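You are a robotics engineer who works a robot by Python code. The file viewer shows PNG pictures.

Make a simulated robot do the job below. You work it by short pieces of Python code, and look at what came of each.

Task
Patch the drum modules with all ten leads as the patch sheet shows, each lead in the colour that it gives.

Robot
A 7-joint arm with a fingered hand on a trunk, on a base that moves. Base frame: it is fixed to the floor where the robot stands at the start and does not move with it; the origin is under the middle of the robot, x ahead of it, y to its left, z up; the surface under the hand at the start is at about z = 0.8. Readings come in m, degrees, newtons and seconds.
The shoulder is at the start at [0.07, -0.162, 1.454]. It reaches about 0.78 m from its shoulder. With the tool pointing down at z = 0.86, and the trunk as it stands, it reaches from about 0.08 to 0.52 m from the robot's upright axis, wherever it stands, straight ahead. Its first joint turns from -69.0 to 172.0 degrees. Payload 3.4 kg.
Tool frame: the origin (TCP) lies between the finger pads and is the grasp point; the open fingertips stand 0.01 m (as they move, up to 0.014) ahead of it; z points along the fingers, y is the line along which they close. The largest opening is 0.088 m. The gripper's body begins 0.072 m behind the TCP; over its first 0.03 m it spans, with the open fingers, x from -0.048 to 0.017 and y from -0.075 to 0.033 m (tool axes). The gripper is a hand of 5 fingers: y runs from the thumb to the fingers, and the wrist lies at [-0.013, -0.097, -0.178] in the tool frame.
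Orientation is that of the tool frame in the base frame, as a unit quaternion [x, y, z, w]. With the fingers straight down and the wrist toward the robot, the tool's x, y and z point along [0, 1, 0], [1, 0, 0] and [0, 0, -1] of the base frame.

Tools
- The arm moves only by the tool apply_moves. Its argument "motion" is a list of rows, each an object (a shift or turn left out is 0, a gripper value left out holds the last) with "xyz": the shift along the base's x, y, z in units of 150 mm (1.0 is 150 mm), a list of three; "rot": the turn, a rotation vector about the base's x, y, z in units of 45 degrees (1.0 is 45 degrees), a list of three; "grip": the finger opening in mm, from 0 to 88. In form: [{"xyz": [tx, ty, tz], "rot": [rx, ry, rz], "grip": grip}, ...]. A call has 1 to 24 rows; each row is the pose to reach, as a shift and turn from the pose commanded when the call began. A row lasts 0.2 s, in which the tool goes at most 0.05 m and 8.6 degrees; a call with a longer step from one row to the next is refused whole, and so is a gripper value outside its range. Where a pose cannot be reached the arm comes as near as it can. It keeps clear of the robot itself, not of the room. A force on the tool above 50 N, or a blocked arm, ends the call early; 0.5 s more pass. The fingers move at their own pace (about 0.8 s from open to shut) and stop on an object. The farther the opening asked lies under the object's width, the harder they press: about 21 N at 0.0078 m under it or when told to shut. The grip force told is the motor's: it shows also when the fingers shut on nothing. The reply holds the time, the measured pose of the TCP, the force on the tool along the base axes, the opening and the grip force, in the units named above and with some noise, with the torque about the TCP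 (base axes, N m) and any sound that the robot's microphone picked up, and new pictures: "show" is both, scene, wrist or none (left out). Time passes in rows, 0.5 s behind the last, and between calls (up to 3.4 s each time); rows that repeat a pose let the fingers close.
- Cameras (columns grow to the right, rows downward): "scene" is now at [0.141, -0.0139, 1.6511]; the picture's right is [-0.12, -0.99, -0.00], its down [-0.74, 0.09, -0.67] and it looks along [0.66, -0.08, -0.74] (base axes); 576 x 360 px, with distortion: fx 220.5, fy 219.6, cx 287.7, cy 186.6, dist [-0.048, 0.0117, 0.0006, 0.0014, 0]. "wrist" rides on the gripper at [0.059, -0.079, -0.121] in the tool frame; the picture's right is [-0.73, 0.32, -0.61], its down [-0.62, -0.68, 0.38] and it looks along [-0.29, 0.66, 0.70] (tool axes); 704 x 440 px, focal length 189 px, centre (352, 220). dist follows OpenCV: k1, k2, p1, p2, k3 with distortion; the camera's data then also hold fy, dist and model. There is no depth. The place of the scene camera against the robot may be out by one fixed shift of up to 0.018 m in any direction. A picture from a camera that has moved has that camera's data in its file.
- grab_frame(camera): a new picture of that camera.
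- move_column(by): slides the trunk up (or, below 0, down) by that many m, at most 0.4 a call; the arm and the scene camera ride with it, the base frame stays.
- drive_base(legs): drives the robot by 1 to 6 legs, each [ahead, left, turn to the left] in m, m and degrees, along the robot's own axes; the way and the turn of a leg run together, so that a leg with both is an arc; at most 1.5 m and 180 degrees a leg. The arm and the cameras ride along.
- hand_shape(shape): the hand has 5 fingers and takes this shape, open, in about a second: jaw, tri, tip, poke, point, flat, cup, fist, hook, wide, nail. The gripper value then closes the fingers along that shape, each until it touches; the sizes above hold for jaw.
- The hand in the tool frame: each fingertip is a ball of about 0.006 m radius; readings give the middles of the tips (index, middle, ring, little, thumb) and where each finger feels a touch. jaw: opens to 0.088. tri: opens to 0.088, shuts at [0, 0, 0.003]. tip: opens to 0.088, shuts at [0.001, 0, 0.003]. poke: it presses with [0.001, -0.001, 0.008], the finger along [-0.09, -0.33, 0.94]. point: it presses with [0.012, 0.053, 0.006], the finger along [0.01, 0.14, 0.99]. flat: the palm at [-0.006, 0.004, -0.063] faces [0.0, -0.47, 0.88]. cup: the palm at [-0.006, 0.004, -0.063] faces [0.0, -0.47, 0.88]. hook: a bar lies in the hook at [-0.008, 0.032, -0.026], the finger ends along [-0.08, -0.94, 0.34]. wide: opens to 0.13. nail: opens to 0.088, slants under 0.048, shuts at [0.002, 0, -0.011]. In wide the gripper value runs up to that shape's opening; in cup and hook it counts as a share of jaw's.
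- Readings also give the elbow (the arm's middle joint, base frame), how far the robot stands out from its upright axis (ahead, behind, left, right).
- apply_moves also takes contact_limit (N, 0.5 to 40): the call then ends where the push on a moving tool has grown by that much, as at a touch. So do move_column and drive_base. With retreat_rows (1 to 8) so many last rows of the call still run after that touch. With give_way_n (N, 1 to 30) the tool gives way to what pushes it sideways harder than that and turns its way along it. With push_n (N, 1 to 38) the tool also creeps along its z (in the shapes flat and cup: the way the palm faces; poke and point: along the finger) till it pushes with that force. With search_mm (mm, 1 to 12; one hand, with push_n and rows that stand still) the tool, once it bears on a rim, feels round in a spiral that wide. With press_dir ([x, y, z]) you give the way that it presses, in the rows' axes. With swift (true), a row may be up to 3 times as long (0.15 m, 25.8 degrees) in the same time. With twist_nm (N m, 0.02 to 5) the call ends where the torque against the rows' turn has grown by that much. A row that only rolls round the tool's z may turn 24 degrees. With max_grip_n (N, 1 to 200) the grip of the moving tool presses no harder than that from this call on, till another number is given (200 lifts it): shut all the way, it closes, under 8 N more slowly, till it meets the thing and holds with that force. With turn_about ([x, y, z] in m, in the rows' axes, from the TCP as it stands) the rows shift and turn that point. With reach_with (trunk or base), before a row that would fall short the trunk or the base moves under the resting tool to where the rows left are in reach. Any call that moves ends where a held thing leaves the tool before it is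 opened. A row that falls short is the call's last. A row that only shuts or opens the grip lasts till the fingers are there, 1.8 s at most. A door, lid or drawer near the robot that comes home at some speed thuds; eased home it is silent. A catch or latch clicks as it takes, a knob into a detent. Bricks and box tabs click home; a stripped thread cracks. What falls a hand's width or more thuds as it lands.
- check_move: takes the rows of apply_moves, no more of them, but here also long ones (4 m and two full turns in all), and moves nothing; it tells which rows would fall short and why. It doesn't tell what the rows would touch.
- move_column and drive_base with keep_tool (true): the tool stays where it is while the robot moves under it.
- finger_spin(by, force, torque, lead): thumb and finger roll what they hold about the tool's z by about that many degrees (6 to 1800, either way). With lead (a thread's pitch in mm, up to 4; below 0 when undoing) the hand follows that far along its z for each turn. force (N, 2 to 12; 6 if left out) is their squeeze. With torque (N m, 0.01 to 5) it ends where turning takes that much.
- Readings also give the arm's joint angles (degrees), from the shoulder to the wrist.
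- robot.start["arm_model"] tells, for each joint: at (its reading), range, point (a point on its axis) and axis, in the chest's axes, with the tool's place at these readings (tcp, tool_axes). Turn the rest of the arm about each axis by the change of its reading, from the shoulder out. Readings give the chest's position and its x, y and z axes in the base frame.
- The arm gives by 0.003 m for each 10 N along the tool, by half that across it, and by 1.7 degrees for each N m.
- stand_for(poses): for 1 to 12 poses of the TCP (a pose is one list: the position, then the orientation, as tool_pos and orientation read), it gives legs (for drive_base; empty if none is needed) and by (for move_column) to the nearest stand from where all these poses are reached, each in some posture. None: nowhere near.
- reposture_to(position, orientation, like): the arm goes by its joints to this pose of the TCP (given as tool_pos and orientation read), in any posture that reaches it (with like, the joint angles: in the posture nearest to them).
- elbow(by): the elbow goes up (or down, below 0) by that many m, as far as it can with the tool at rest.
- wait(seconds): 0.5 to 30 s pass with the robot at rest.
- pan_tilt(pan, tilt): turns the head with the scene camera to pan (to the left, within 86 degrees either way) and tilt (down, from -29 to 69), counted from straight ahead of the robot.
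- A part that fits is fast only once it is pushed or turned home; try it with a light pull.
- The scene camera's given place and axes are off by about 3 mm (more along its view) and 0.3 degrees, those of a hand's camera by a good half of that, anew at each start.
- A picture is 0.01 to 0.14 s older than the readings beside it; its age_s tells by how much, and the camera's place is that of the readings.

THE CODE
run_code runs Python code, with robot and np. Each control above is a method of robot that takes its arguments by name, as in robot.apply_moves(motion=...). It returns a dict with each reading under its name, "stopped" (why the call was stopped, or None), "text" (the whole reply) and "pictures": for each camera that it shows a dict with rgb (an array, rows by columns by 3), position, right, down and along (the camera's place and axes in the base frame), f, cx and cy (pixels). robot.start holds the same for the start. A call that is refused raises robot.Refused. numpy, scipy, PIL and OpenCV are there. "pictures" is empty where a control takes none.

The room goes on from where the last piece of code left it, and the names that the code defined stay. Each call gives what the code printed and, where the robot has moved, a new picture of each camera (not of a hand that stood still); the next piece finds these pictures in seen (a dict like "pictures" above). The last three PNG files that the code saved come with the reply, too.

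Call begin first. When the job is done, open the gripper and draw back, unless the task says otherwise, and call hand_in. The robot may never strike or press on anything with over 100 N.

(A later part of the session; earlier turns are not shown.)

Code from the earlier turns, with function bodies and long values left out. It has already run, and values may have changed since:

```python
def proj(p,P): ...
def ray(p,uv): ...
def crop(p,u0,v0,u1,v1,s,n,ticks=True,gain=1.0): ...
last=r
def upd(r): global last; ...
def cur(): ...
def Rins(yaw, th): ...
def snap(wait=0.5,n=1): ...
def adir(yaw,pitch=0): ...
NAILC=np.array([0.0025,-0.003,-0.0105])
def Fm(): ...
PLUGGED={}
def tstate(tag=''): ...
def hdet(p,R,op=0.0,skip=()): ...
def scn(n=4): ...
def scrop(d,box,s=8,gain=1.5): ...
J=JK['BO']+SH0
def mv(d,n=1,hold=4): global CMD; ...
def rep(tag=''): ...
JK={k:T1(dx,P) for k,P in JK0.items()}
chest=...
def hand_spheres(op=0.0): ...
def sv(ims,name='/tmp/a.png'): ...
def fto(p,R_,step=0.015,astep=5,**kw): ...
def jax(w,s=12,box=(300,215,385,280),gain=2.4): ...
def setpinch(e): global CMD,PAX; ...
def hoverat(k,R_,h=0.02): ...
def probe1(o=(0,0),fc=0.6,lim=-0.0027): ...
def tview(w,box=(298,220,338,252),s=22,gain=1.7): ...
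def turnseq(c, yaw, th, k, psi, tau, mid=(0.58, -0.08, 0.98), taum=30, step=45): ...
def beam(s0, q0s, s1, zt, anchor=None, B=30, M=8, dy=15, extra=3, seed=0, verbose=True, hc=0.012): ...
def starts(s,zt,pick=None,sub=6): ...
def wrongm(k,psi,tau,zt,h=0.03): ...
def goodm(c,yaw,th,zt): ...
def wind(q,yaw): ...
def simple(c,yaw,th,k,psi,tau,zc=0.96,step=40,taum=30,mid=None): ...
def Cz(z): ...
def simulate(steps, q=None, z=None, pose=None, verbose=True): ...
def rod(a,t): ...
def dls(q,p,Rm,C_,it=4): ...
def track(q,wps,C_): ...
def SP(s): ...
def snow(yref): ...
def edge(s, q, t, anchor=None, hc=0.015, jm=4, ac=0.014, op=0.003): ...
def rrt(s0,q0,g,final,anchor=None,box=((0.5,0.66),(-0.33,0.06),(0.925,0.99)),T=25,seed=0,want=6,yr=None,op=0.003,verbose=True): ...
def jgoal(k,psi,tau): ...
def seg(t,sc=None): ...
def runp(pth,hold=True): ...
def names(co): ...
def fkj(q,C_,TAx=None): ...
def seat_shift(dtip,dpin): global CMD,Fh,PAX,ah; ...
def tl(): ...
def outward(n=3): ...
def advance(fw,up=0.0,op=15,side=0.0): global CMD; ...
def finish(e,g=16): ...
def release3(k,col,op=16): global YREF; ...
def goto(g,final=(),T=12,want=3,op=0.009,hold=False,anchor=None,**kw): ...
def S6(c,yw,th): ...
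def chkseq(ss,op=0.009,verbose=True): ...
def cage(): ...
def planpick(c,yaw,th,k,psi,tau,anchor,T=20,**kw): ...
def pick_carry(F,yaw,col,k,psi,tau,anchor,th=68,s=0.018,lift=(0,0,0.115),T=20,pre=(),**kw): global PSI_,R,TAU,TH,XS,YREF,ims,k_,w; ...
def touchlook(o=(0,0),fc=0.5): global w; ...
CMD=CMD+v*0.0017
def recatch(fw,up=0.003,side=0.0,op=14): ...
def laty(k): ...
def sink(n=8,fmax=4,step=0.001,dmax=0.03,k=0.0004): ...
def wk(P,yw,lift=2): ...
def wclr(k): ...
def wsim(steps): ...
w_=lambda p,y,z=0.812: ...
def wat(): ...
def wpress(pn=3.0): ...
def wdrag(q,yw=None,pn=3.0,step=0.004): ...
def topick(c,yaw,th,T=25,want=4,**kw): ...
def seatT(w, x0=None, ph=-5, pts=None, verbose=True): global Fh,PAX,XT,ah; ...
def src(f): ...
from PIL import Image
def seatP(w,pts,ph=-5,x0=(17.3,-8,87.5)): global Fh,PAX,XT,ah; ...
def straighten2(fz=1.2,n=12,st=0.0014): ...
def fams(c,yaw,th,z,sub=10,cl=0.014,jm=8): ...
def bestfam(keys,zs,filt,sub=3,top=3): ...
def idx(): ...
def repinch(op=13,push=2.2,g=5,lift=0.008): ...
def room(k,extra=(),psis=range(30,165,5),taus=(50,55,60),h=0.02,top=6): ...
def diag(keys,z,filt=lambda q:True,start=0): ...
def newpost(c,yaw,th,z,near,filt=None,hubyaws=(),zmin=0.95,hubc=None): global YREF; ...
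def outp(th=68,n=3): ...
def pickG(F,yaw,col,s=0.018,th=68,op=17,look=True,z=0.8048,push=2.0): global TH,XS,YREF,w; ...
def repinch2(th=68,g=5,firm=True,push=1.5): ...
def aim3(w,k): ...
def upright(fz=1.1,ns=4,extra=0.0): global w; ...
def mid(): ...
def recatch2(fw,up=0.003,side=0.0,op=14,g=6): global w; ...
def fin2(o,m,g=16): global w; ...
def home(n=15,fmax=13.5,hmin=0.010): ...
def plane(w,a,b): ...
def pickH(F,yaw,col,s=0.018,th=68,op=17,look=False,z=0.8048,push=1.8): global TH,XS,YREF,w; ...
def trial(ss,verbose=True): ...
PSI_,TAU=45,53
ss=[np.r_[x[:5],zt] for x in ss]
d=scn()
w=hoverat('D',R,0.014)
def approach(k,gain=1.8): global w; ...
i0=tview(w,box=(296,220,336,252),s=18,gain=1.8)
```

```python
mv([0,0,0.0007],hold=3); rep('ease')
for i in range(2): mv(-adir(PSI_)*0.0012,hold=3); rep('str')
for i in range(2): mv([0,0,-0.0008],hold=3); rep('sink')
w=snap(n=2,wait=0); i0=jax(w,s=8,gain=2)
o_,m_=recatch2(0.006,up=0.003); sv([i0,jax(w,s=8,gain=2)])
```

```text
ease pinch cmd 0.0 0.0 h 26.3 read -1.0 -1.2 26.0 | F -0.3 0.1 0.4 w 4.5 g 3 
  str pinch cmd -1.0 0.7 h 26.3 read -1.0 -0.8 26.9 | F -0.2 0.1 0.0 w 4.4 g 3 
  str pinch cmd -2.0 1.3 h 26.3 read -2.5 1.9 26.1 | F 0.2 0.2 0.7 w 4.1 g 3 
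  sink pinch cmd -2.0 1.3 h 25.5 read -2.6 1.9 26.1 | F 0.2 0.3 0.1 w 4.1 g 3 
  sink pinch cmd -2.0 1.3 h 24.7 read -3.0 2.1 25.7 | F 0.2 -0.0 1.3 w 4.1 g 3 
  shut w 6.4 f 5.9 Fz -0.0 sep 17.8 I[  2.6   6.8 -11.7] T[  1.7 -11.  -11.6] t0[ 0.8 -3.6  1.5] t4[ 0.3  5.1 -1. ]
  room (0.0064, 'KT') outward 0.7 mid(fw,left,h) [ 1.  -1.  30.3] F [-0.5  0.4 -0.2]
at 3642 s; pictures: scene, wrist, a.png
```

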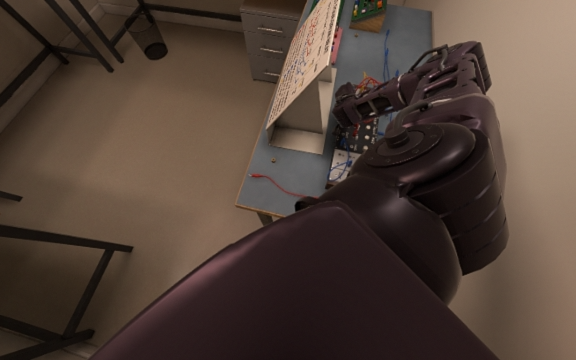

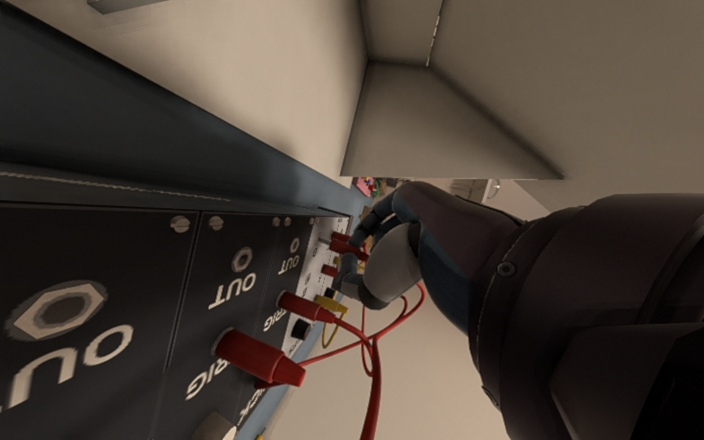

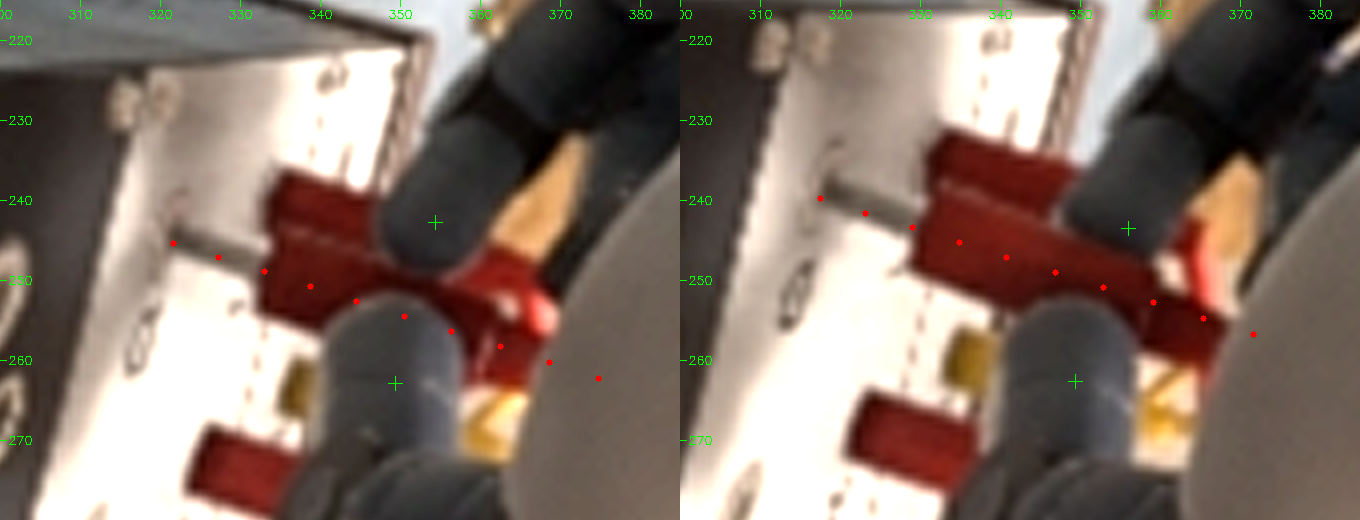

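```python
ok=fin2(o_,m_)
```

```text
str pinch cmd 0.1 -0.2 h 29.8 read 1.1 -0.5 29.0 | F 0.3 -0.1 0.9 w 6.3 g 6 
   pinch cmd 0.1 -0.2 h 28.8 read 0.7 -0.3 28.6 | F 0.4 0.3 1.4 w 6.3 g 6 
   pinch cmd 0.1 -0.2 h 27.8 read -0.2 -0.7 27.4 | F 0.5 0.2 2.4 w 6.3 g 6 
   pinch cmd 0.0 -0.3 h 26.8 read 0.2 -1.7 26.2 | F 0.7 0.4 3.1 w 6.4 g 6 
 w 6.4 f 5.8 Fz 3.1 sep 17.8 I[  2.6   6.8 -11.7] T[  1.7 -11.  -11.6] t0[ 0.  -2.3  1.7] t4[-1.1  4.4 -0.1]
   pinch cmd 0.1 -0.2 h 26.3 read -0.1 -0.9 25.4 | F 0.6 -0.1 2.6 w 4.9 g 16 
   pinch cmd 0.1 -0.2 h 24.8 read 0.2 -1.4 25.1 | F 0.0 0.2 2.2 w 4.9 g 16 
   pinch cmd 0.1 -0.2 h 23.3 read -0.9 -1.4 25.4 | F 0.6 0.6 4.4 w 5.0 g 16 
   pinch cmd 0.3 -0.0 h 21.8 read -0.7 -1.5 25.1 | F 0.1 0.8 6.1 w 4.9 g 16 
   pinch cmd 0.5 0.3 h 20.8 read 0.2 -0.1 23.4 | F -0.3 -0.2 5.8 w 5.0 g 16 
   pinch cmd 0.4 0.2 h 19.8 read 0.1 0.0 22.9 | F -0.3 -0.2 7.5 w 5.0 g 16 
   pinch cmd 0.5 0.2 h 18.8 read 0.5 -1.4 21.8 | F 0.0 0.4 9.9 w 5.7 g 16 
   pinch cmd 0.5 0.2 h 17.8 read 0.7 -1.2 21.4 | F -0.7 1.3 10.2 w 5.4 g 16 
   pinch cmd 0.3 0.7 h 16.8 read -0.4 1.3 20.6 | F 0.0 0.7 11.3 w 5.4 g 16 
   pinch cmd 0.4 0.9 h 15.8 read -0.1 1.3 20.1 | F -1.2 0.2 12.4 w 5.5 g 16 
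   pinch cmd 0.1 1.1 h 14.8 read -0.1 0.1 20.5 | F -0.2 0.4 12.6 w 5.5 g 16 
   pinch cmd 0.2 0.9 h 13.8 read 0.3 -0.9 18.2 | F -0.1 0.6 14.2 w 5.3 g 16 
 w 5.3 f 16.3 Fz 14.2 sep 16.2 I[  3.8   6.3 -10.6] T[ -0.6  -9.1 -12.7] t0[ 1.2 -3.8  2.3] t4[0.4 3.5 1.1]
False [ 1.1  0.1 18.6]
at 3660 s; pictures: scene, wrist, a.png
```

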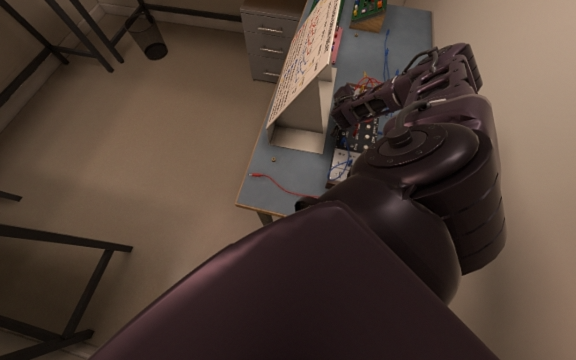

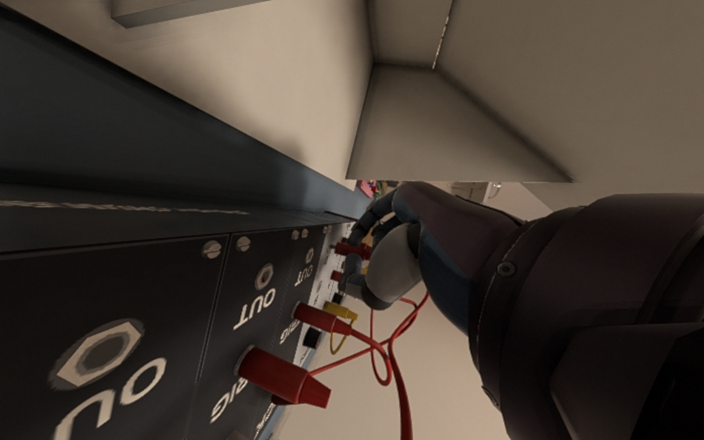

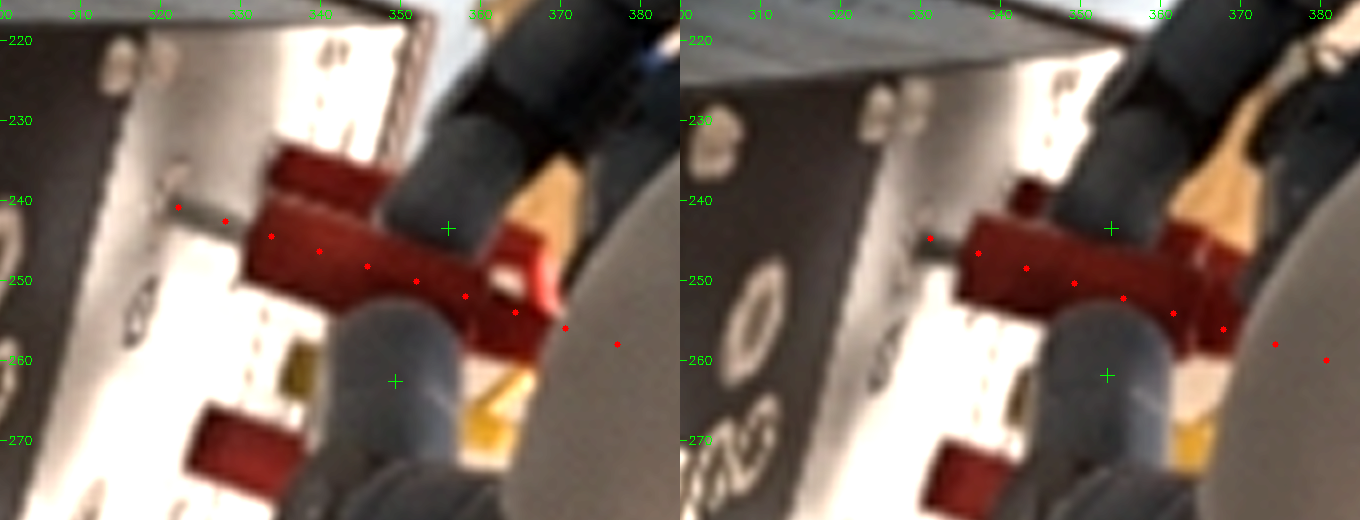

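```python
r=upd(robot.wait(seconds=0.5)); print(last['text'][:520]); p_,R_=cur(); Fv=np.array(Fm()); Tq=np.array(last['wrist_torque']); print('plug lever torque',np.round(np.cross(J+[0,0,0.018]-p_,Fv),2),'measured',Tq)
print({k:round(float(v_)*1000) for k,v_ in hdet(p_,R_,0.003,skip=('D',)).items()})
mv([0,0,0.0085],hold=3); rep('ease')
```

```text
clock: 3660.3
tool_pos: [0.4679, -0.0168, 0.8586]
orientation: [-0.341, 0.828, 0.173, 0.41]
force: [-0.1, 0.0, 14.1]
mean force: [-0.64, 0.27, 13.75]
wrist_torque: [-0.03, 0.09, 0.01]
grip_width: 0.0053
grasp_force: 16.0
shape: nail
fingertips: [[0.0038, 0.0063, -0.0106], [-0.0072, -0.0021, -0.0501], [-0.0215, -0.0033, -0.0552], [-0.0309, -0.0052, -0.059], [-0.0006, -0.0091, -0.0127]]
touch: [[0.0052, 0.0025, -0.0074], -, -, -, [-0.0005, -0.0059, -0.0122]]
joint angles: [39.3, 69.6, -95.7, 78.4, -7.4, -56.9, 74.4]

plug lever torque [-0.13  0.09 -0.01] measured [-0.03  0.09  0.01]
{'BO': 12, 'M2': 82, 'CLK': 67, 'IN': 60, 'ST': 31, 'A': 38, 'KT': 8, 'C': 16, 'HT': 44, 'knob': 44, 'case': 12, 'sheet': 19, 'wall': 303, 'nut': 188, 'tips': 11, 'table': 57}
  ease pinch cmd 0.3 1.1 h 22.3 read -0.4 0.2 21.7 | F -2.7 0.6 0.2 w 4.6 g 16
at 3662 s; pictures: scene, wrist
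```

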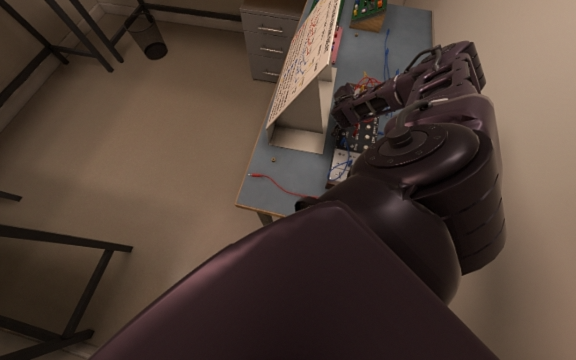

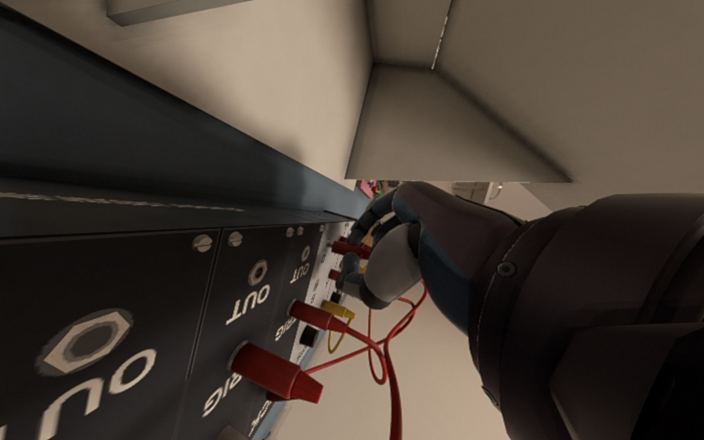

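```python
o_,m_=recatch2(-0.0015,up=0.003)
```

```text
shut w 4.1 f 5.9 Fz -0.1 sep 16.8 I[ 4.   5.4 -9.9] T[  2.4 -11.3 -10.7] t0[-0.3 -2.8  2.3] t4[-2.2  3.6  1.1]
  room (0.0078, 'KT') outward 4.8 mid(fw,left,h) [-0.9 -0.2 22.7] F [-0.5 -1.2  0.8]
at 3668 s; pictures: scene, wrist, a.png
```

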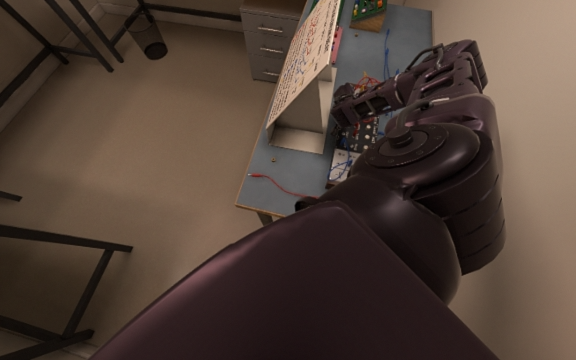

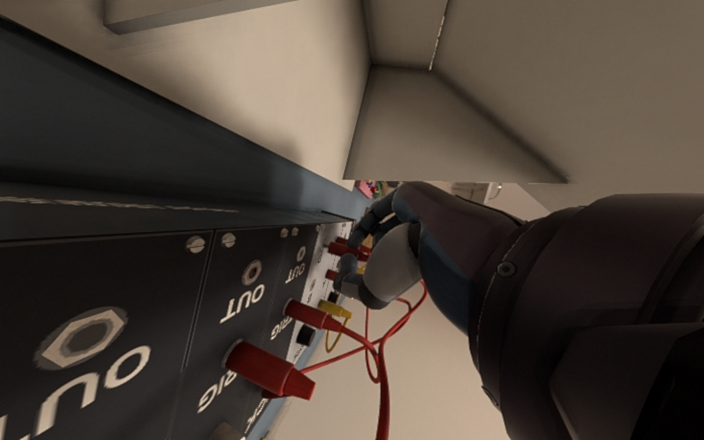

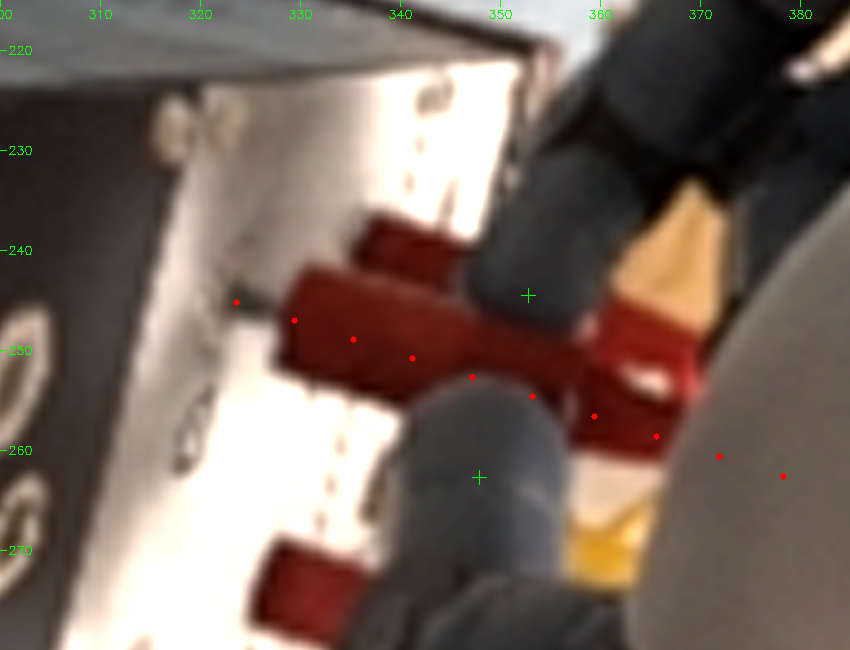

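```python
o_,m_=recatch2(0.003,up=0.001,side=-0.0003)
```

```text
shut w 4.2 f 5.9 Fz 0.7 sep 18.1 I[  2.6   6.1 -10.1] T[  2.5 -11.8 -12.7] t0[ 1.  -2.8  0. ] t4[-0.2  5.3  1. ]
  room (0.0073, 'KT') outward -0.3 mid(fw,left,h) [ 1.  -0.6 25. ] F [-0.3 -0.2  1. ]
at 3675 s; pictures: scene, wrist, a.png
```

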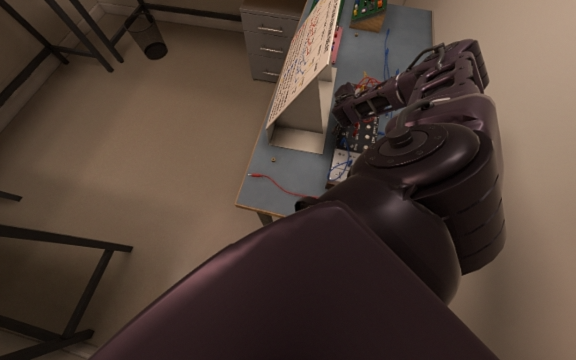

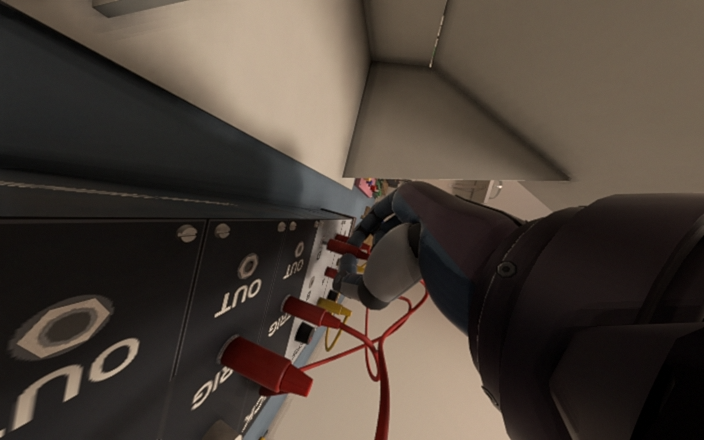

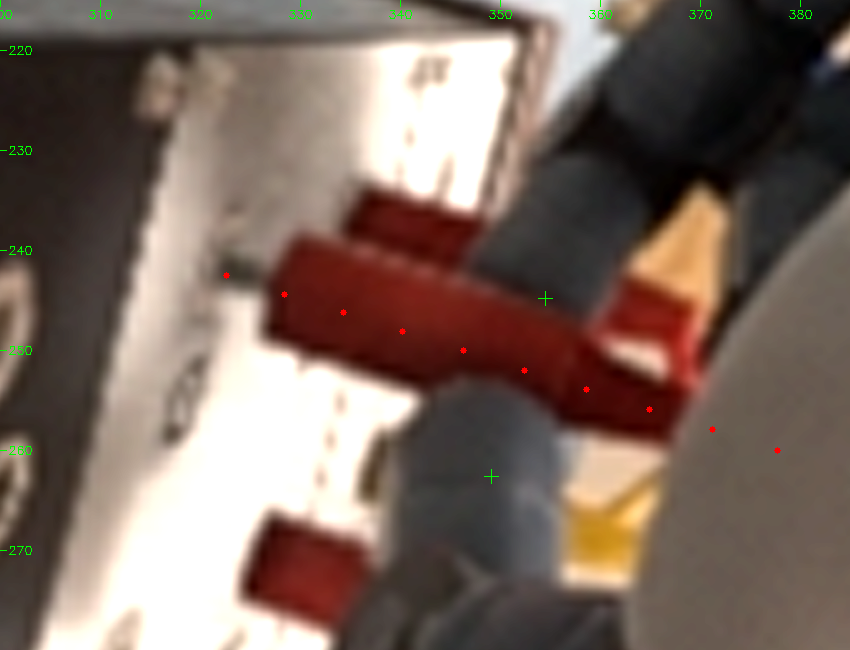

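```python
def push(h,g=16):
    global w
    setpinch(np.array([0,0,h])); upd(robot.apply_moves(motion=[{'grip':0}]*5,max_grip_n=g)); tstate(); ok=home(); tstate(); print(ok); w=snap(n=2); sv([jax(w,s=10,gain=1.8)]); return ok
ok=push(m_[2])
```

```text
w 2.9 f 15.8 Fz 0.8 sep 15.8 I[  2.6   6.1 -10.1] T[  1.9  -9.5 -12.5] t0[ 0.6 -2.9 -0.4] t4[0.1 2.7 0.3]
   pinch cmd -0.1 0.0 h 23.5 read 1.1 -1.3 24.6 | F 0.5 0.4 3.1 w 2.9 g 16 
   pinch cmd 0.1 0.2 h 22.0 read 0.9 -2.0 23.1 | F -0.6 -0.1 5.1 w 3.3 g 16 
   pinch cmd 0.1 0.2 h 21.0 read 0.9 -2.0 23.1 | F -0.4 -0.2 5.4 w 3.3 g 16 
   pinch cmd 0.1 0.2 h 20.0 read 0.9 -2.0 23.1 | F -0.4 -0.6 5.3 w 3.3 g 16 
   pinch cmd -0.1 -0.1 h 19.0 read 0.8 -1.0 23.2 | F 0.4 0.0 9.1 w 3.6 g 16 
   pinch cmd -0.2 -0.2 h 18.0 read 1.4 -2.1 23.9 | F 0.2 0.6 9.8 w 4.0 g 16 
   pinch cmd -0.1 0.0 h 17.0 read 0.5 -0.8 21.5 | F -0.1 0.7 10.8 w 3.9 g 16 
   pinch cmd -0.1 0.0 h 16.0 read 0.5 -0.8 21.5 | F 0.4 0.3 11.1 w 3.9 g 17 
   pinch cmd -0.1 0.1 h 15.0 read 1.3 -1.6 18.0 | F 0.2 0.2 7.8 w 4.0 g 16 ['heard: snap']
 w 4.0 f 16.2 Fz 7.8 sep 16.2 I[  2.9   6.1 -10.2] T[  0.6  -9.8 -12.2] t0[ 1.2 -2.8 -1. ] t4[-0.5  2.7 -0.9]
True
at 3684 s; pictures: scene, wrist, a.png
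```

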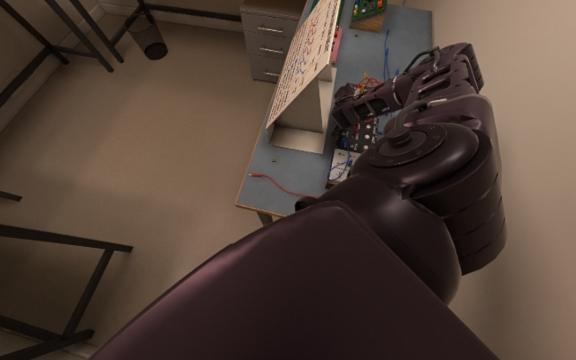

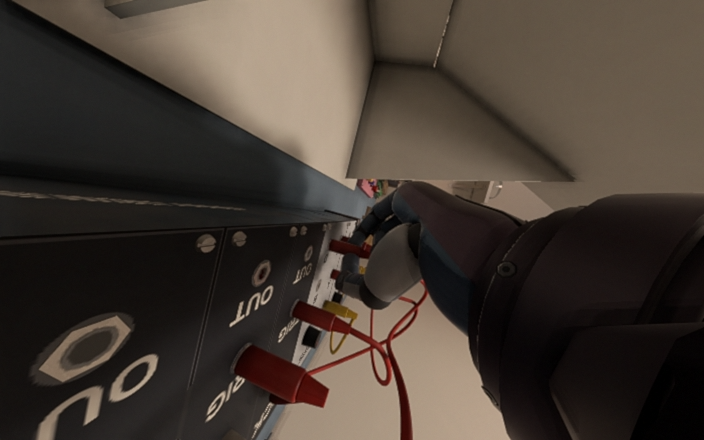

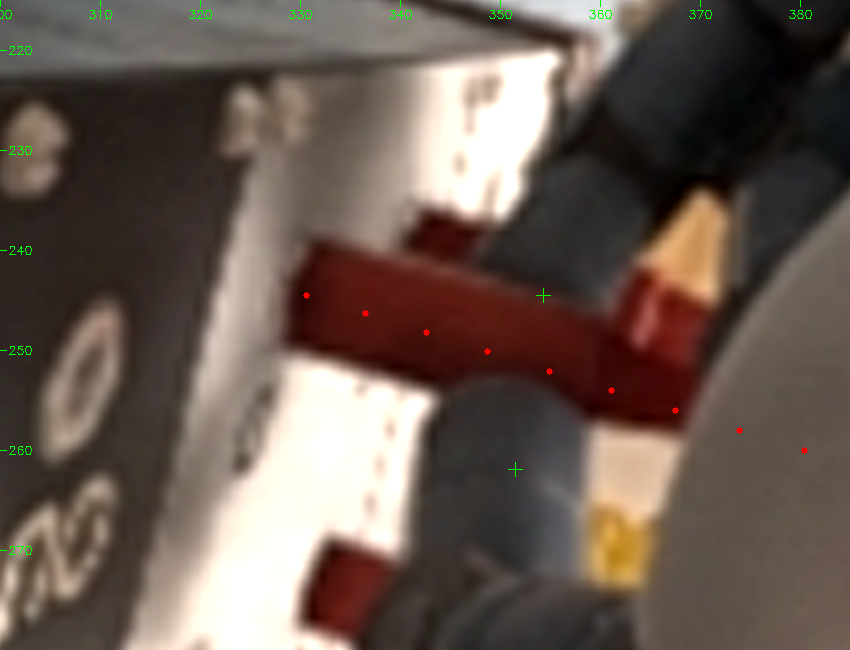

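```python
release3('D','r'); ss=[S6([0.47,-0.05,1.03],228,112),S6([0.52,-0.06,1.05],235,92)]
if chkseq(ss): runp(ss,False)
w=snap(n=3); wA=w; sv([crop(w,150,150,420,420,3,None,gain=1.4,ticks=True)]); d=scn(); Image.fromarray(scrop(d,(300,40,430,200),s=6)).save('/tmp/s.png')
```

```text
out ([(0.0078, 'sheet'), (0.0089, 'sheet')], np.float64(22.929174256871192), np.float64(0.008656254159182114))
Traceback (most recent call last):
  File "code533", line 1, in <module>
    release3('D','r'); ss=[S6([0.47,-0.05,1.03],228,112),S6([0.52,-0.06,1.05],235,92)]
    ~~~~~~~~^^^^^^^^^
  File "code413", line 8, in release3
    print('  out',best[3:]); r=fto(*SP(best[1]),step=0.008,contact_limit=3); s1=r['stopped']; fto(*SP(best[2]),step=0.015); PLUGGED[k]=col; print('  released',s1,np.round(Fm(),1),last['joint angles'],clearnow())
                               ~~~^^^^^^^^^^^^^^^^^^^^^^^^^^^^^^^^^^^^^^^^^
  File "code341", line 1, in fto
    def fto(p,R_,step=0.015,astep=5,**kw): return follow(path(p,R_,step,astep),**kw)
                                                  ~~~~~~^^^^^^^^^^^^^^^^^^^^^^^^^^^^
Short: no room: 0.012 at [ 0.4592 -0.0239  0.8722]
at 3688 s; pictures: scene, wrist
```

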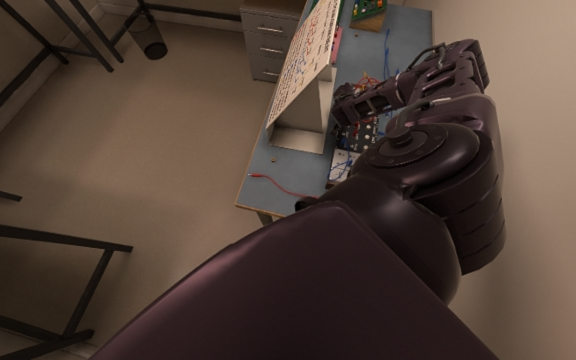

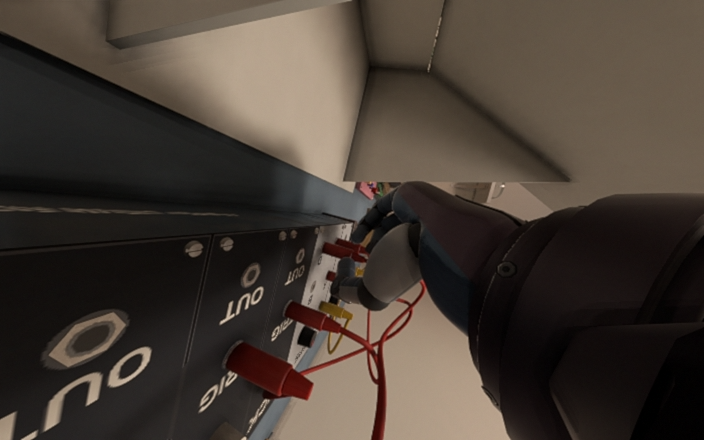

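```python
PLUGGED['D']='r'; s=snow(225); YREF=225; print(s); old=PLUGGED.pop('D')
ss=[s+[0.0,0.0,0.012,1,0,0],s+[-0.003,-0.005,0.03,5,-3,0],s+[0.002,-0.012,0.08,8,-16,0],S6([0.48,-0.05,1.03],235,112),S6([0.52,-0.06,1.05],238,92)]
ok=chkseq(ss,op=0.008); PLUGGED['D']='r'
if ok: runp(ss,False)
w=snap(n=3); wA=w; sv([crop(w,150,150,420,420,3,None,gain=1.4,ticks=True)]); d=scn(); Image.fromarray(scrop(d,(300,40,430,200),s=6)).save('/tmp/s.png')
```

```text
[  0.46    -0.0278   0.8701 225.0784 141.7306   1.2995]
    [0.46, -0.028, 0.882, 226.078, 141.731, 1.3] m 25 arm 17 hand 8 KT [40, 73, -95, 83, -6, -56, 72]
    [0.457, -0.033, 0.9, 230.078, 138.731, 1.3] m 27 arm 18 hand 13 KT [42, 78, -94, 89, -8, -52, 71]
    [0.462, -0.04, 0.95, 233.078, 125.731, 1.3] m 32 arm 21 hand 18 sheet [46, 91, -91, 97, 4, -36, 64]
    [0.48, -0.05, 1.03, 235.0, 112.0, 1.3] m 42 arm 32 hand 29 sheet [39, 105, -76, 101, 47, -20, 31]
    [0.52, -0.06, 1.05, 238.0, 92.0, 1.3] m 29 arm 40 hand 60 sheet [55, 108, -87, 86, 135, -30, -52]
   [0.46, -0.03, 0.88, 226.08, 141.73, 1.3] w 17.2 f 0.0 [40, 74, -94, 85, -6, -57, 72] 0.018
   [0.46, -0.03, 0.9, 230.08, 138.73, 1.3] w 17.2 f 0.0 [41, 78, -94, 90, -8, -53, 71] 0.018
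   [0.46, -0.04, 0.95, 233.08, 125.73, 1.3] w 17.2 f 0.0 [45, 91, -90, 98, 4, -37, 64] 0.029
   [0.48, -0.05, 1.03, 235.0, 112.0, 1.3] w 17.2 f 0.1 [36, 106, -74, 102, 46, -19, 33] 0.052
   [0.52, -0.06, 1.05, 238.0, 92.0, 1.3] w 17.2 f 0.2 [-20, 121, -56, 88, 54, 33, 55] 0.097
at 3695 s; pictures: scene, wrist, a.png, s.png
```

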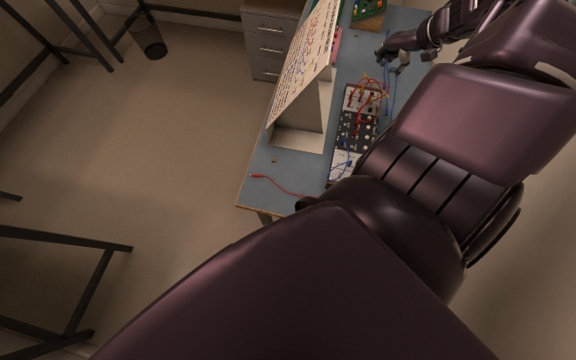

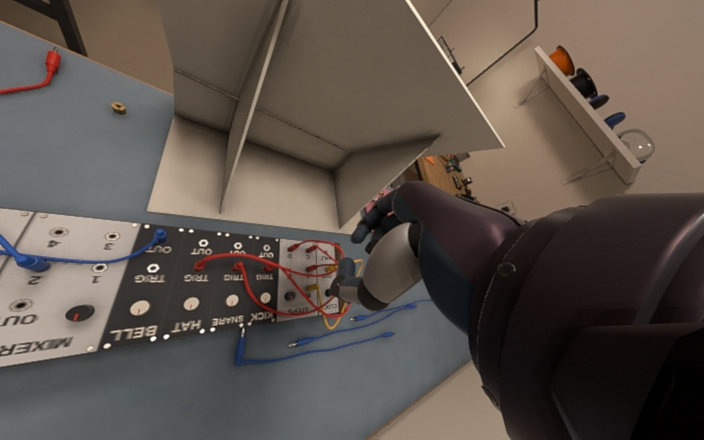

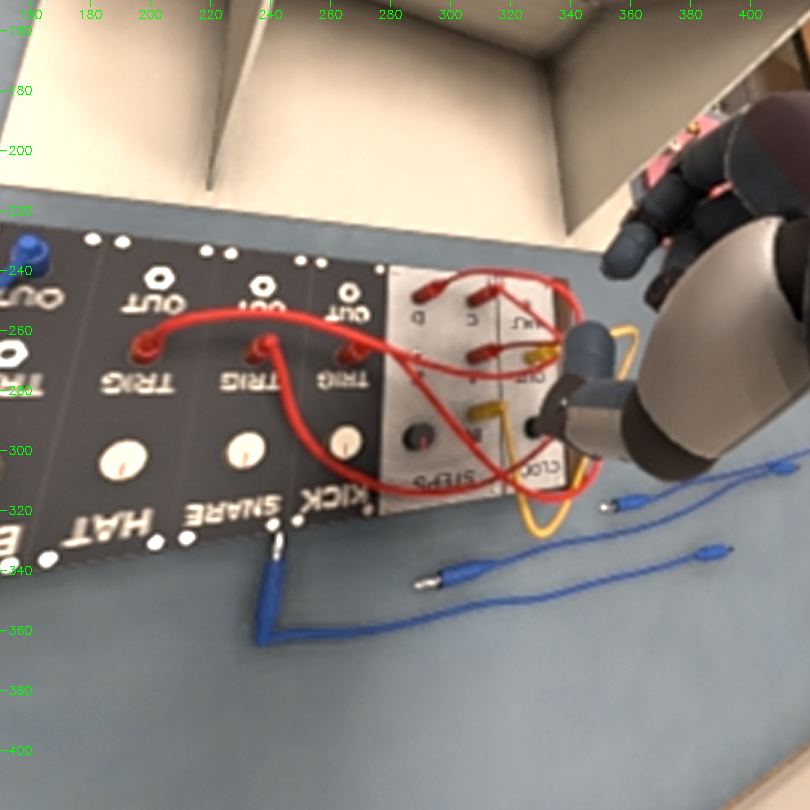

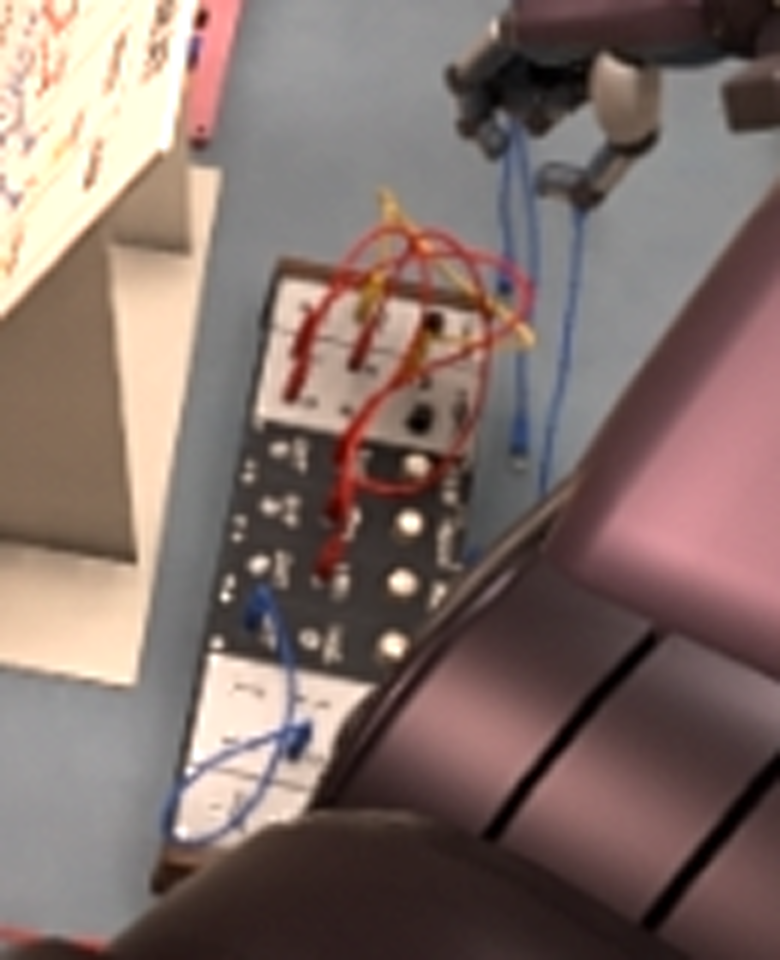

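```python
ss=[S6([0.60,-0.02,1.0],238,105)]
if chkseq(ss): runp(ss,False)
w=snap(n=3); wB=w; print(wA['position'],wB['position']); sv([crop(wB,190,110,400,290,5,None,gain=1.4,ticks=True)]); Image.fromarray(crop(wA,185,225,365,335,6,None,gain=1.4,ticks=True)).save('/tmp/s.png')
```

```text
[0.6, -0.02, 1.0, 238.0, 105.0, 1.3] m 28 arm 83 hand 80 wall [-16, 107, -61, 72, 56, 30, 40]
   [0.6, -0.02, 1.0, 238.0, 105.0, 1.3] w 17.2 f 0.1 [-13, 107, -63, 74, 56, 29, 39] 0.082
[ 0.5519 -0.1544  1.1597] [ 0.6216 -0.1337  1.0922]
at 3697 s; pictures: scene, wrist, a.png, s.png
```

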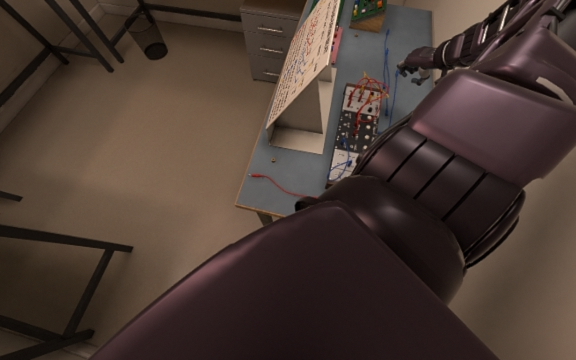

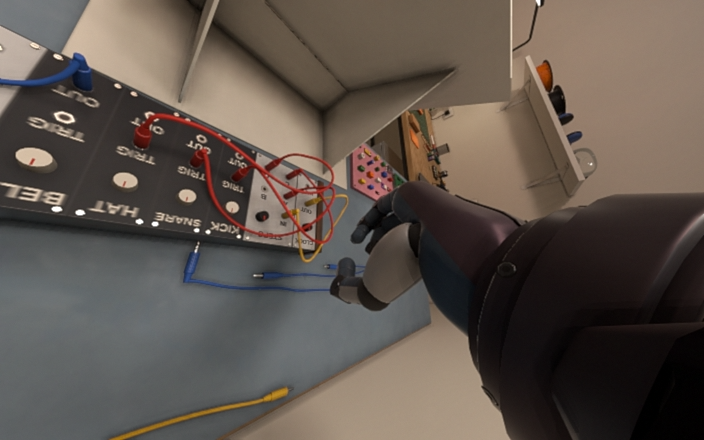

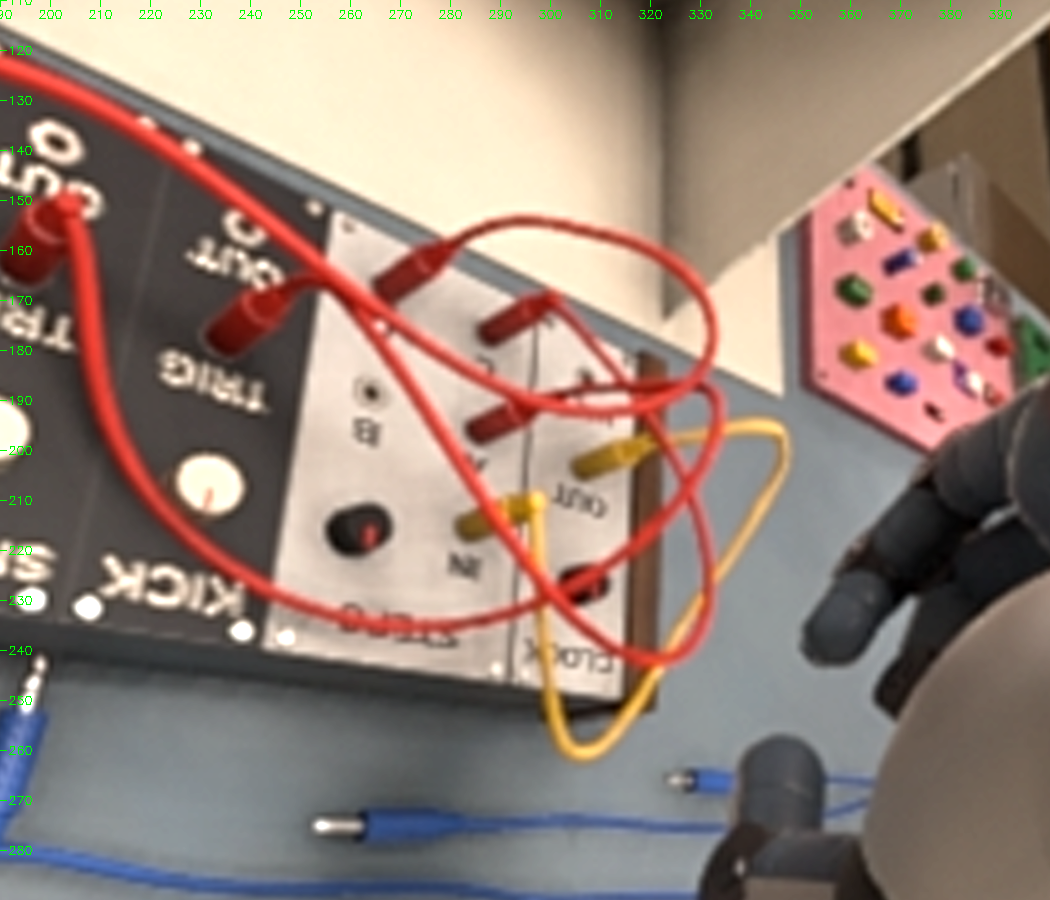

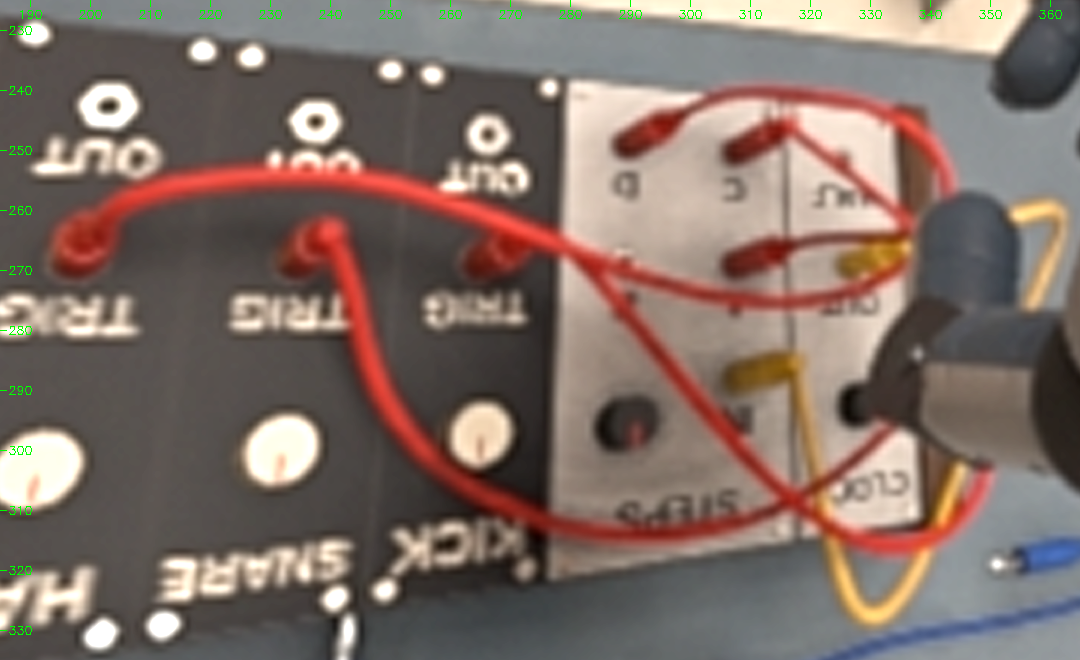

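```python
def tri_curve(wa,pa,wb,pb):
    pb=np.array(pb,float); t=np.linspace(0,len(pb)-1,400); cb=np.c_[np.interp(t,np.arange(len(pb)),pb[:,0]),np.interp(t,np.arange(len(pb)),pb[:,1])]; out=[]
    for q in pa:
        d=np.ravel(ray(wa,np.array(q,float))); zs=np.linspace(0.85,1.02,171); P=wa['position']+d*((zs-wa['position'][2])/d[2])[:,None]; uv=proj(wb,P); D=np.linalg.norm(uv[:,None]-cb[None],axis=2).min(1); out.append(P[D.argmin()])
    return np.array(out)
cHT=tri_curve(wA,[(205,258),(220,255),(240,254),(260,259),(280,267),(295,273),(315,275),(330,272)],wB,[(150,122),(165,116),(190,123),(210,132),(230,146),(255,165),(275,180),(295,190),(315,192),(330,186)])
cKT=tri_curve(wA,[(278,266),(288,274),(298,287),(308,300),(318,309),(335,316)],wB,[(246,168),(254,166),(263,175),(275,192),(288,212),(300,230),(320,242)])
cST=tri_curve(wA,[(243,272),(248,288),(258,302),(275,312),(295,314),(315,310)],wB,[(205,153),(207,175),(213,198),(225,215),(245,229),(275,235),(300,231),(320,218)])
for n_,c_ in (('HT',cHT),('KT',cKT),('ST',cST)): print(n_); print(np.round(c_,3))
def cordclear(p,R_,C_,op=0.003):
    t=np.linspace(0,len(C_)-1,60); c=np.array([np.interp(t,np.arange(len(C_)),C_[:,i]) for i in range(3)]).T; S_=hand_spheres(op); P=p+R_.apply(S_[:,:3]); D=np.linalg.norm(P[:,None]-c[None],axis=2)-S_[:,3:4]-0.002; i,j=np.unravel_index(D.argmin(),D.shape); return round(D[i,j]*1000),np.round(S_[i,:3]*1000).astype(int).tolist(),np.round(c[j],3).tolist()
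for psi in (100,105):
  for h in (0.08,0.05,0.03,0.02):
    R_=Rins(psi,50); p=JK['B']+[0,0,h]-R_.apply(NAILC); print(psi,h,[cordclear(p,R_,c_) for c_ in (cHT,cKT,cST)])
```

```text
HT
[[ 0.49  -0.143  0.879]
 [ 0.49  -0.13   0.899]
 [ 0.488 -0.11   0.901]
 [ 0.493 -0.087  0.901]
 [ 0.503 -0.062  0.903]
 [ 0.511 -0.042  0.906]
 [ 0.514 -0.013  0.909]
 [ 0.511  0.008  0.916]]
KT
[[ 0.5   -0.063  0.897]
 [ 0.512 -0.05   0.902]
 [ 0.53  -0.039  0.91 ]
 [ 0.547 -0.028  0.915]
 [ 0.559 -0.011  0.911]
 [ 0.571  0.016  0.912]]
ST
[[ 0.506 -0.101  0.881]
 [ 0.524 -0.09   0.865]
 [ 0.542 -0.072  0.852]
 [ 0.558 -0.048  0.853]
 [ 0.563 -0.023  0.865]
 [ 0.561 -0.     0.884]]
100 0.08 [(11, [2, -16, -11], [0.513, -0.022, 0.908]), (14, [2, -33, -20], [0.538, -0.034, 0.912]), (54, [2, -32, -15], [0.561, -0.0, 0.884])]
100 0.05 [(3, [2, -21, -12], [0.513, -0.025, 0.908]), (-9, [2, -38, -34], [0.533, -0.037, 0.911]), (37, [2, -32, -15], [0.561, -0.004, 0.881])]
100 0.03 [(-4, [10, 10, -72], [0.496, -0.079, 0.902]), (5, [4, -40, -48], [0.527, -0.041, 0.909]), (25, [9, 3, -78], [0.506, -0.101, 0.881])]
100 0.02 [(-11, [10, 7, -75], [0.496, -0.079, 0.902]), (6, [10, 7, -75], [0.5, -0.063, 0.897]), (17, [9, -1, -82], [0.506, -0.101, 0.881])]
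105 0.08 [(10, [2, -21, -12], [0.514, -0.018, 0.908]), (15, [2, -33, -20], [0.539, -0.033, 0.913]), (53, [2, -32, -15], [0.561, -0.0, 0.884])]
105 0.05 [(3, [2, -21, -12], [0.513, -0.022, 0.908]), (-8, [2, -40, -38], [0.536, -0.035, 0.912]), (36, [2, -32, -15], [0.561, -0.002, 0.882])]
105 0.03 [(-5, [11, 14, -69], [0.496, -0.079, 0.902]), (5, [4, -40, -48], [0.53, -0.039, 0.91]), (24, [10, 7, -75], [0.506, -0.101, 0.881])]
105 0.02 [(-9, [10, 10, -72], [0.496, -0.079, 0.902]), (5, [10, 10, -72], [0.5, -0.063, 0.897]), (16, [9, 3, -78], [0.506, -0.101, 0.881])]
at 3697 s; pictures: none, as the robot has not moved
```

```python
z=chest()[0][2]
for zt in (z,1.22,1.15):
    ss=[np.r_[snow(YREF)[:5],zt],np.r_[0.52,-0.03,1.0,270,120,zt],np.r_[0.488,-0.026,0.95,282,128,zt],np.r_[0.488,-0.026,0.893,282,128,zt],np.r_[0.52,-0.02,0.888,282,128,zt],np.r_[0.565,-0.02,0.888,282,128,zt],np.r_[0.53,-0.02,0.90,282,128,zt],np.r_[0.50,-0.026,0.97,282,125,zt]]
    print(zt,chkseq(ss,op=0.0))
```

```text
[0.601, -0.02, 0.999, 238.072, 105.279, 1.3] m 40 arm 82 hand 79 wall [-14, 107, -62, 72, 55, 29, 40]
    [0.52, -0.03, 1.0, 270.0, 120.0, 1.3] m 40 arm 87 hand 86 wall [-5, 104, -58, 79, 46, 29, 11]
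    [0.488, -0.026, 0.95, 282.0, 128.0, 1.3] m 44 arm 57 hand 64 D [-4, 92, -52, 71, 34, 31, 2]
    [0.488, -0.026, 0.893, 282.0, 128.0, 1.3] m 49 arm 57 hand 10 D [0, 80, -51, 59, 22, 32, 6]
    [0.52, -0.02, 0.888, 282.0, 128.0, 1.3] m 41 arm 65 hand 12 D [0, 78, -52, 50, 21, 40, 7]
    [0.565, -0.02, 0.888, 282.0, 128.0, 1.3] m 31 arm 71 hand 20 KT [-3, 76, -53, 40, 22, 50, 7]
    [0.53, -0.02, 0.9, 282.0, 128.0, 1.3] m 34 arm 80 hand 26 IN [-4, 80, -52, 52, 24, 41, 6]
    [0.5, -0.026, 0.97, 282.0, 125.0, 1.3] m 41 arm 69 hand 33 IN [-7, 96, -52, 71, 32, 34, 8]
1.3005 True
    [0.601, -0.02, 0.999, 238.072, 105.279, 1.22] m 27 arm 82 hand 79 wall [-13, 120, -68, 78, 56, 35, 46]
    [0.52, -0.03, 1.0, 270.0, 120.0, 1.22] m 27 arm 87 hand 86 wall [-4, 118, -61, 86, 47, 33, 17]
    [0.488, -0.026, 0.95, 282.0, 128.0, 1.22] m 31 arm 57 hand 64 D [-2, 106, -57, 81, 42, 33, 2]
    [0.488, -0.026, 0.893, 282.0, 128.0, 1.22] m 43 arm 57 hand 10 D [-3, 96, -54, 74, 38, 31, 1]
    [0.52, -0.02, 0.888, 282.0, 128.0, 1.22] m 43 arm 65 hand 12 D [-5, 95, -57, 68, 39, 38, 1]
    [0.565, -0.02, 0.888, 282.0, 128.0, 1.22] m 33 arm 71 hand 20 KT [-7, 95, -63, 61, 43, 48, 0]
    [0.53, -0.02, 0.9, 282.0, 128.0, 1.22] m 35 arm 80 hand 26 IN [-5, 97, -59, 68, 41, 41, 0]
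    [0.5, -0.026, 0.97, 282.0, 125.0, 1.22] m 37 arm 69 hand 33 IN [-6, 110, -57, 80, 41, 38, 8]
1.22 True
    [0.601, -0.02, 0.999, 238.072, 105.279, 1.15] m 18 arm 82 hand 79 wall [-14, 129, -71, 79, 55, 42, 53]
    [0.52, -0.03, 1.0, 270.0, 120.0, 1.15] m 17 arm 87 hand 86 wall [-4, 128, -62, 87, 46, 39, 25]
    [0.488, -0.026, 0.95, 282.0, 128.0, 1.15] m 21 arm 57 hand 64 D [0, 117, -59, 86, 42, 36, 9]
    [0.488, -0.026, 0.893, 282.0, 128.0, 1.15] m 31 arm 57 hand 10 D [-1, 108, -58, 82, 42, 33, 4]
    [0.52, -0.02, 0.888, 282.0, 128.0, 1.15] m 39 arm 65 hand 12 D [-1, 107, -63, 77, 42, 39, 3]
    [0.565, -0.02, 0.888, 282.0, 128.0, 1.15] m 33 arm 71 hand 20 KT [0, 106, -70, 70, 45, 48, 2]
    [0.53, -0.02, 0.9, 282.0, 128.0, 1.15] m 34 arm 80 hand 26 IN [0, 109, -65, 76, 43, 42, 4]
    [0.5, -0.026, 0.97, 282.0, 125.0, 1.15] m 26 arm 69 hand 33 IN [-4, 121, -59, 84, 41, 42, 14]
1.15 True
at 3697 s; pictures: none, as the robot has not moved
```

```python
zt=z; ss=[np.r_[0.52,-0.03,1.0,270,120,zt],np.r_[0.488,-0.026,0.95,282,128,zt],np.r_[0.488,-0.026,0.893,282,128,zt],np.r_[0.52,-0.02,0.888,282,128,zt],np.r_[0.56,-0.02,0.888,282,128,zt],np.r_[0.50,-0.026,0.90,282,128,zt],np.r_[0.495,-0.026,0.97,282,125,zt]]
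upd(robot.apply_moves(motion=[{'grip':3}]*4,max_grip_n=5)); runp(ss[:2],False); vs=[]
for t in ss[2:5]:
    r=fto(*SP(t),step=0.006,contact_limit=3.5); print(r['stopped'],np.round(Fm(),1)); vs.append(crop(snap(n=1),230,170,450,400,2,None,gain=1.5))
    if r['stopped']: break
upd(robot.wait(seconds=3)); print(Fm()); runp(ss[5:],False); w=snap(n=2); vs.append(crop(w,200,170,420,400,2,None,gain=1.5)); sv(vs)
```

```text
[0.52, -0.03, 1.0, 270.0, 120.0, 1.3] w 3.9 f 0.0 [-4, 105, -59, 80, 46, 29, 11] 0.085
   [0.49, -0.03, 0.95, 282.0, 128.0, 1.3] w 3.9 f 0.0 [-2, 92, -54, 71, 35, 31, 0] 0.056
None [1.2 1.1 0. ]
None [-0.5 -0.8  0.6]
None [-0.9 -0.3 -0.2]
[-0.41 -0.25 -0.04]
   [0.5, -0.03, 0.9, 282.0, 128.0, 1.3] w 3.9 f 0.1 [-2, 82, -53, 60, 28, 35, 3] 0.070
   [0.5, -0.03, 0.97, 282.0, 125.0, 1.3] w 3.9 f 0.0 [-4, 96, -54, 73, 33, 33, 7] 0.067
at 3716 s; pictures: scene, wrist, a.png
```

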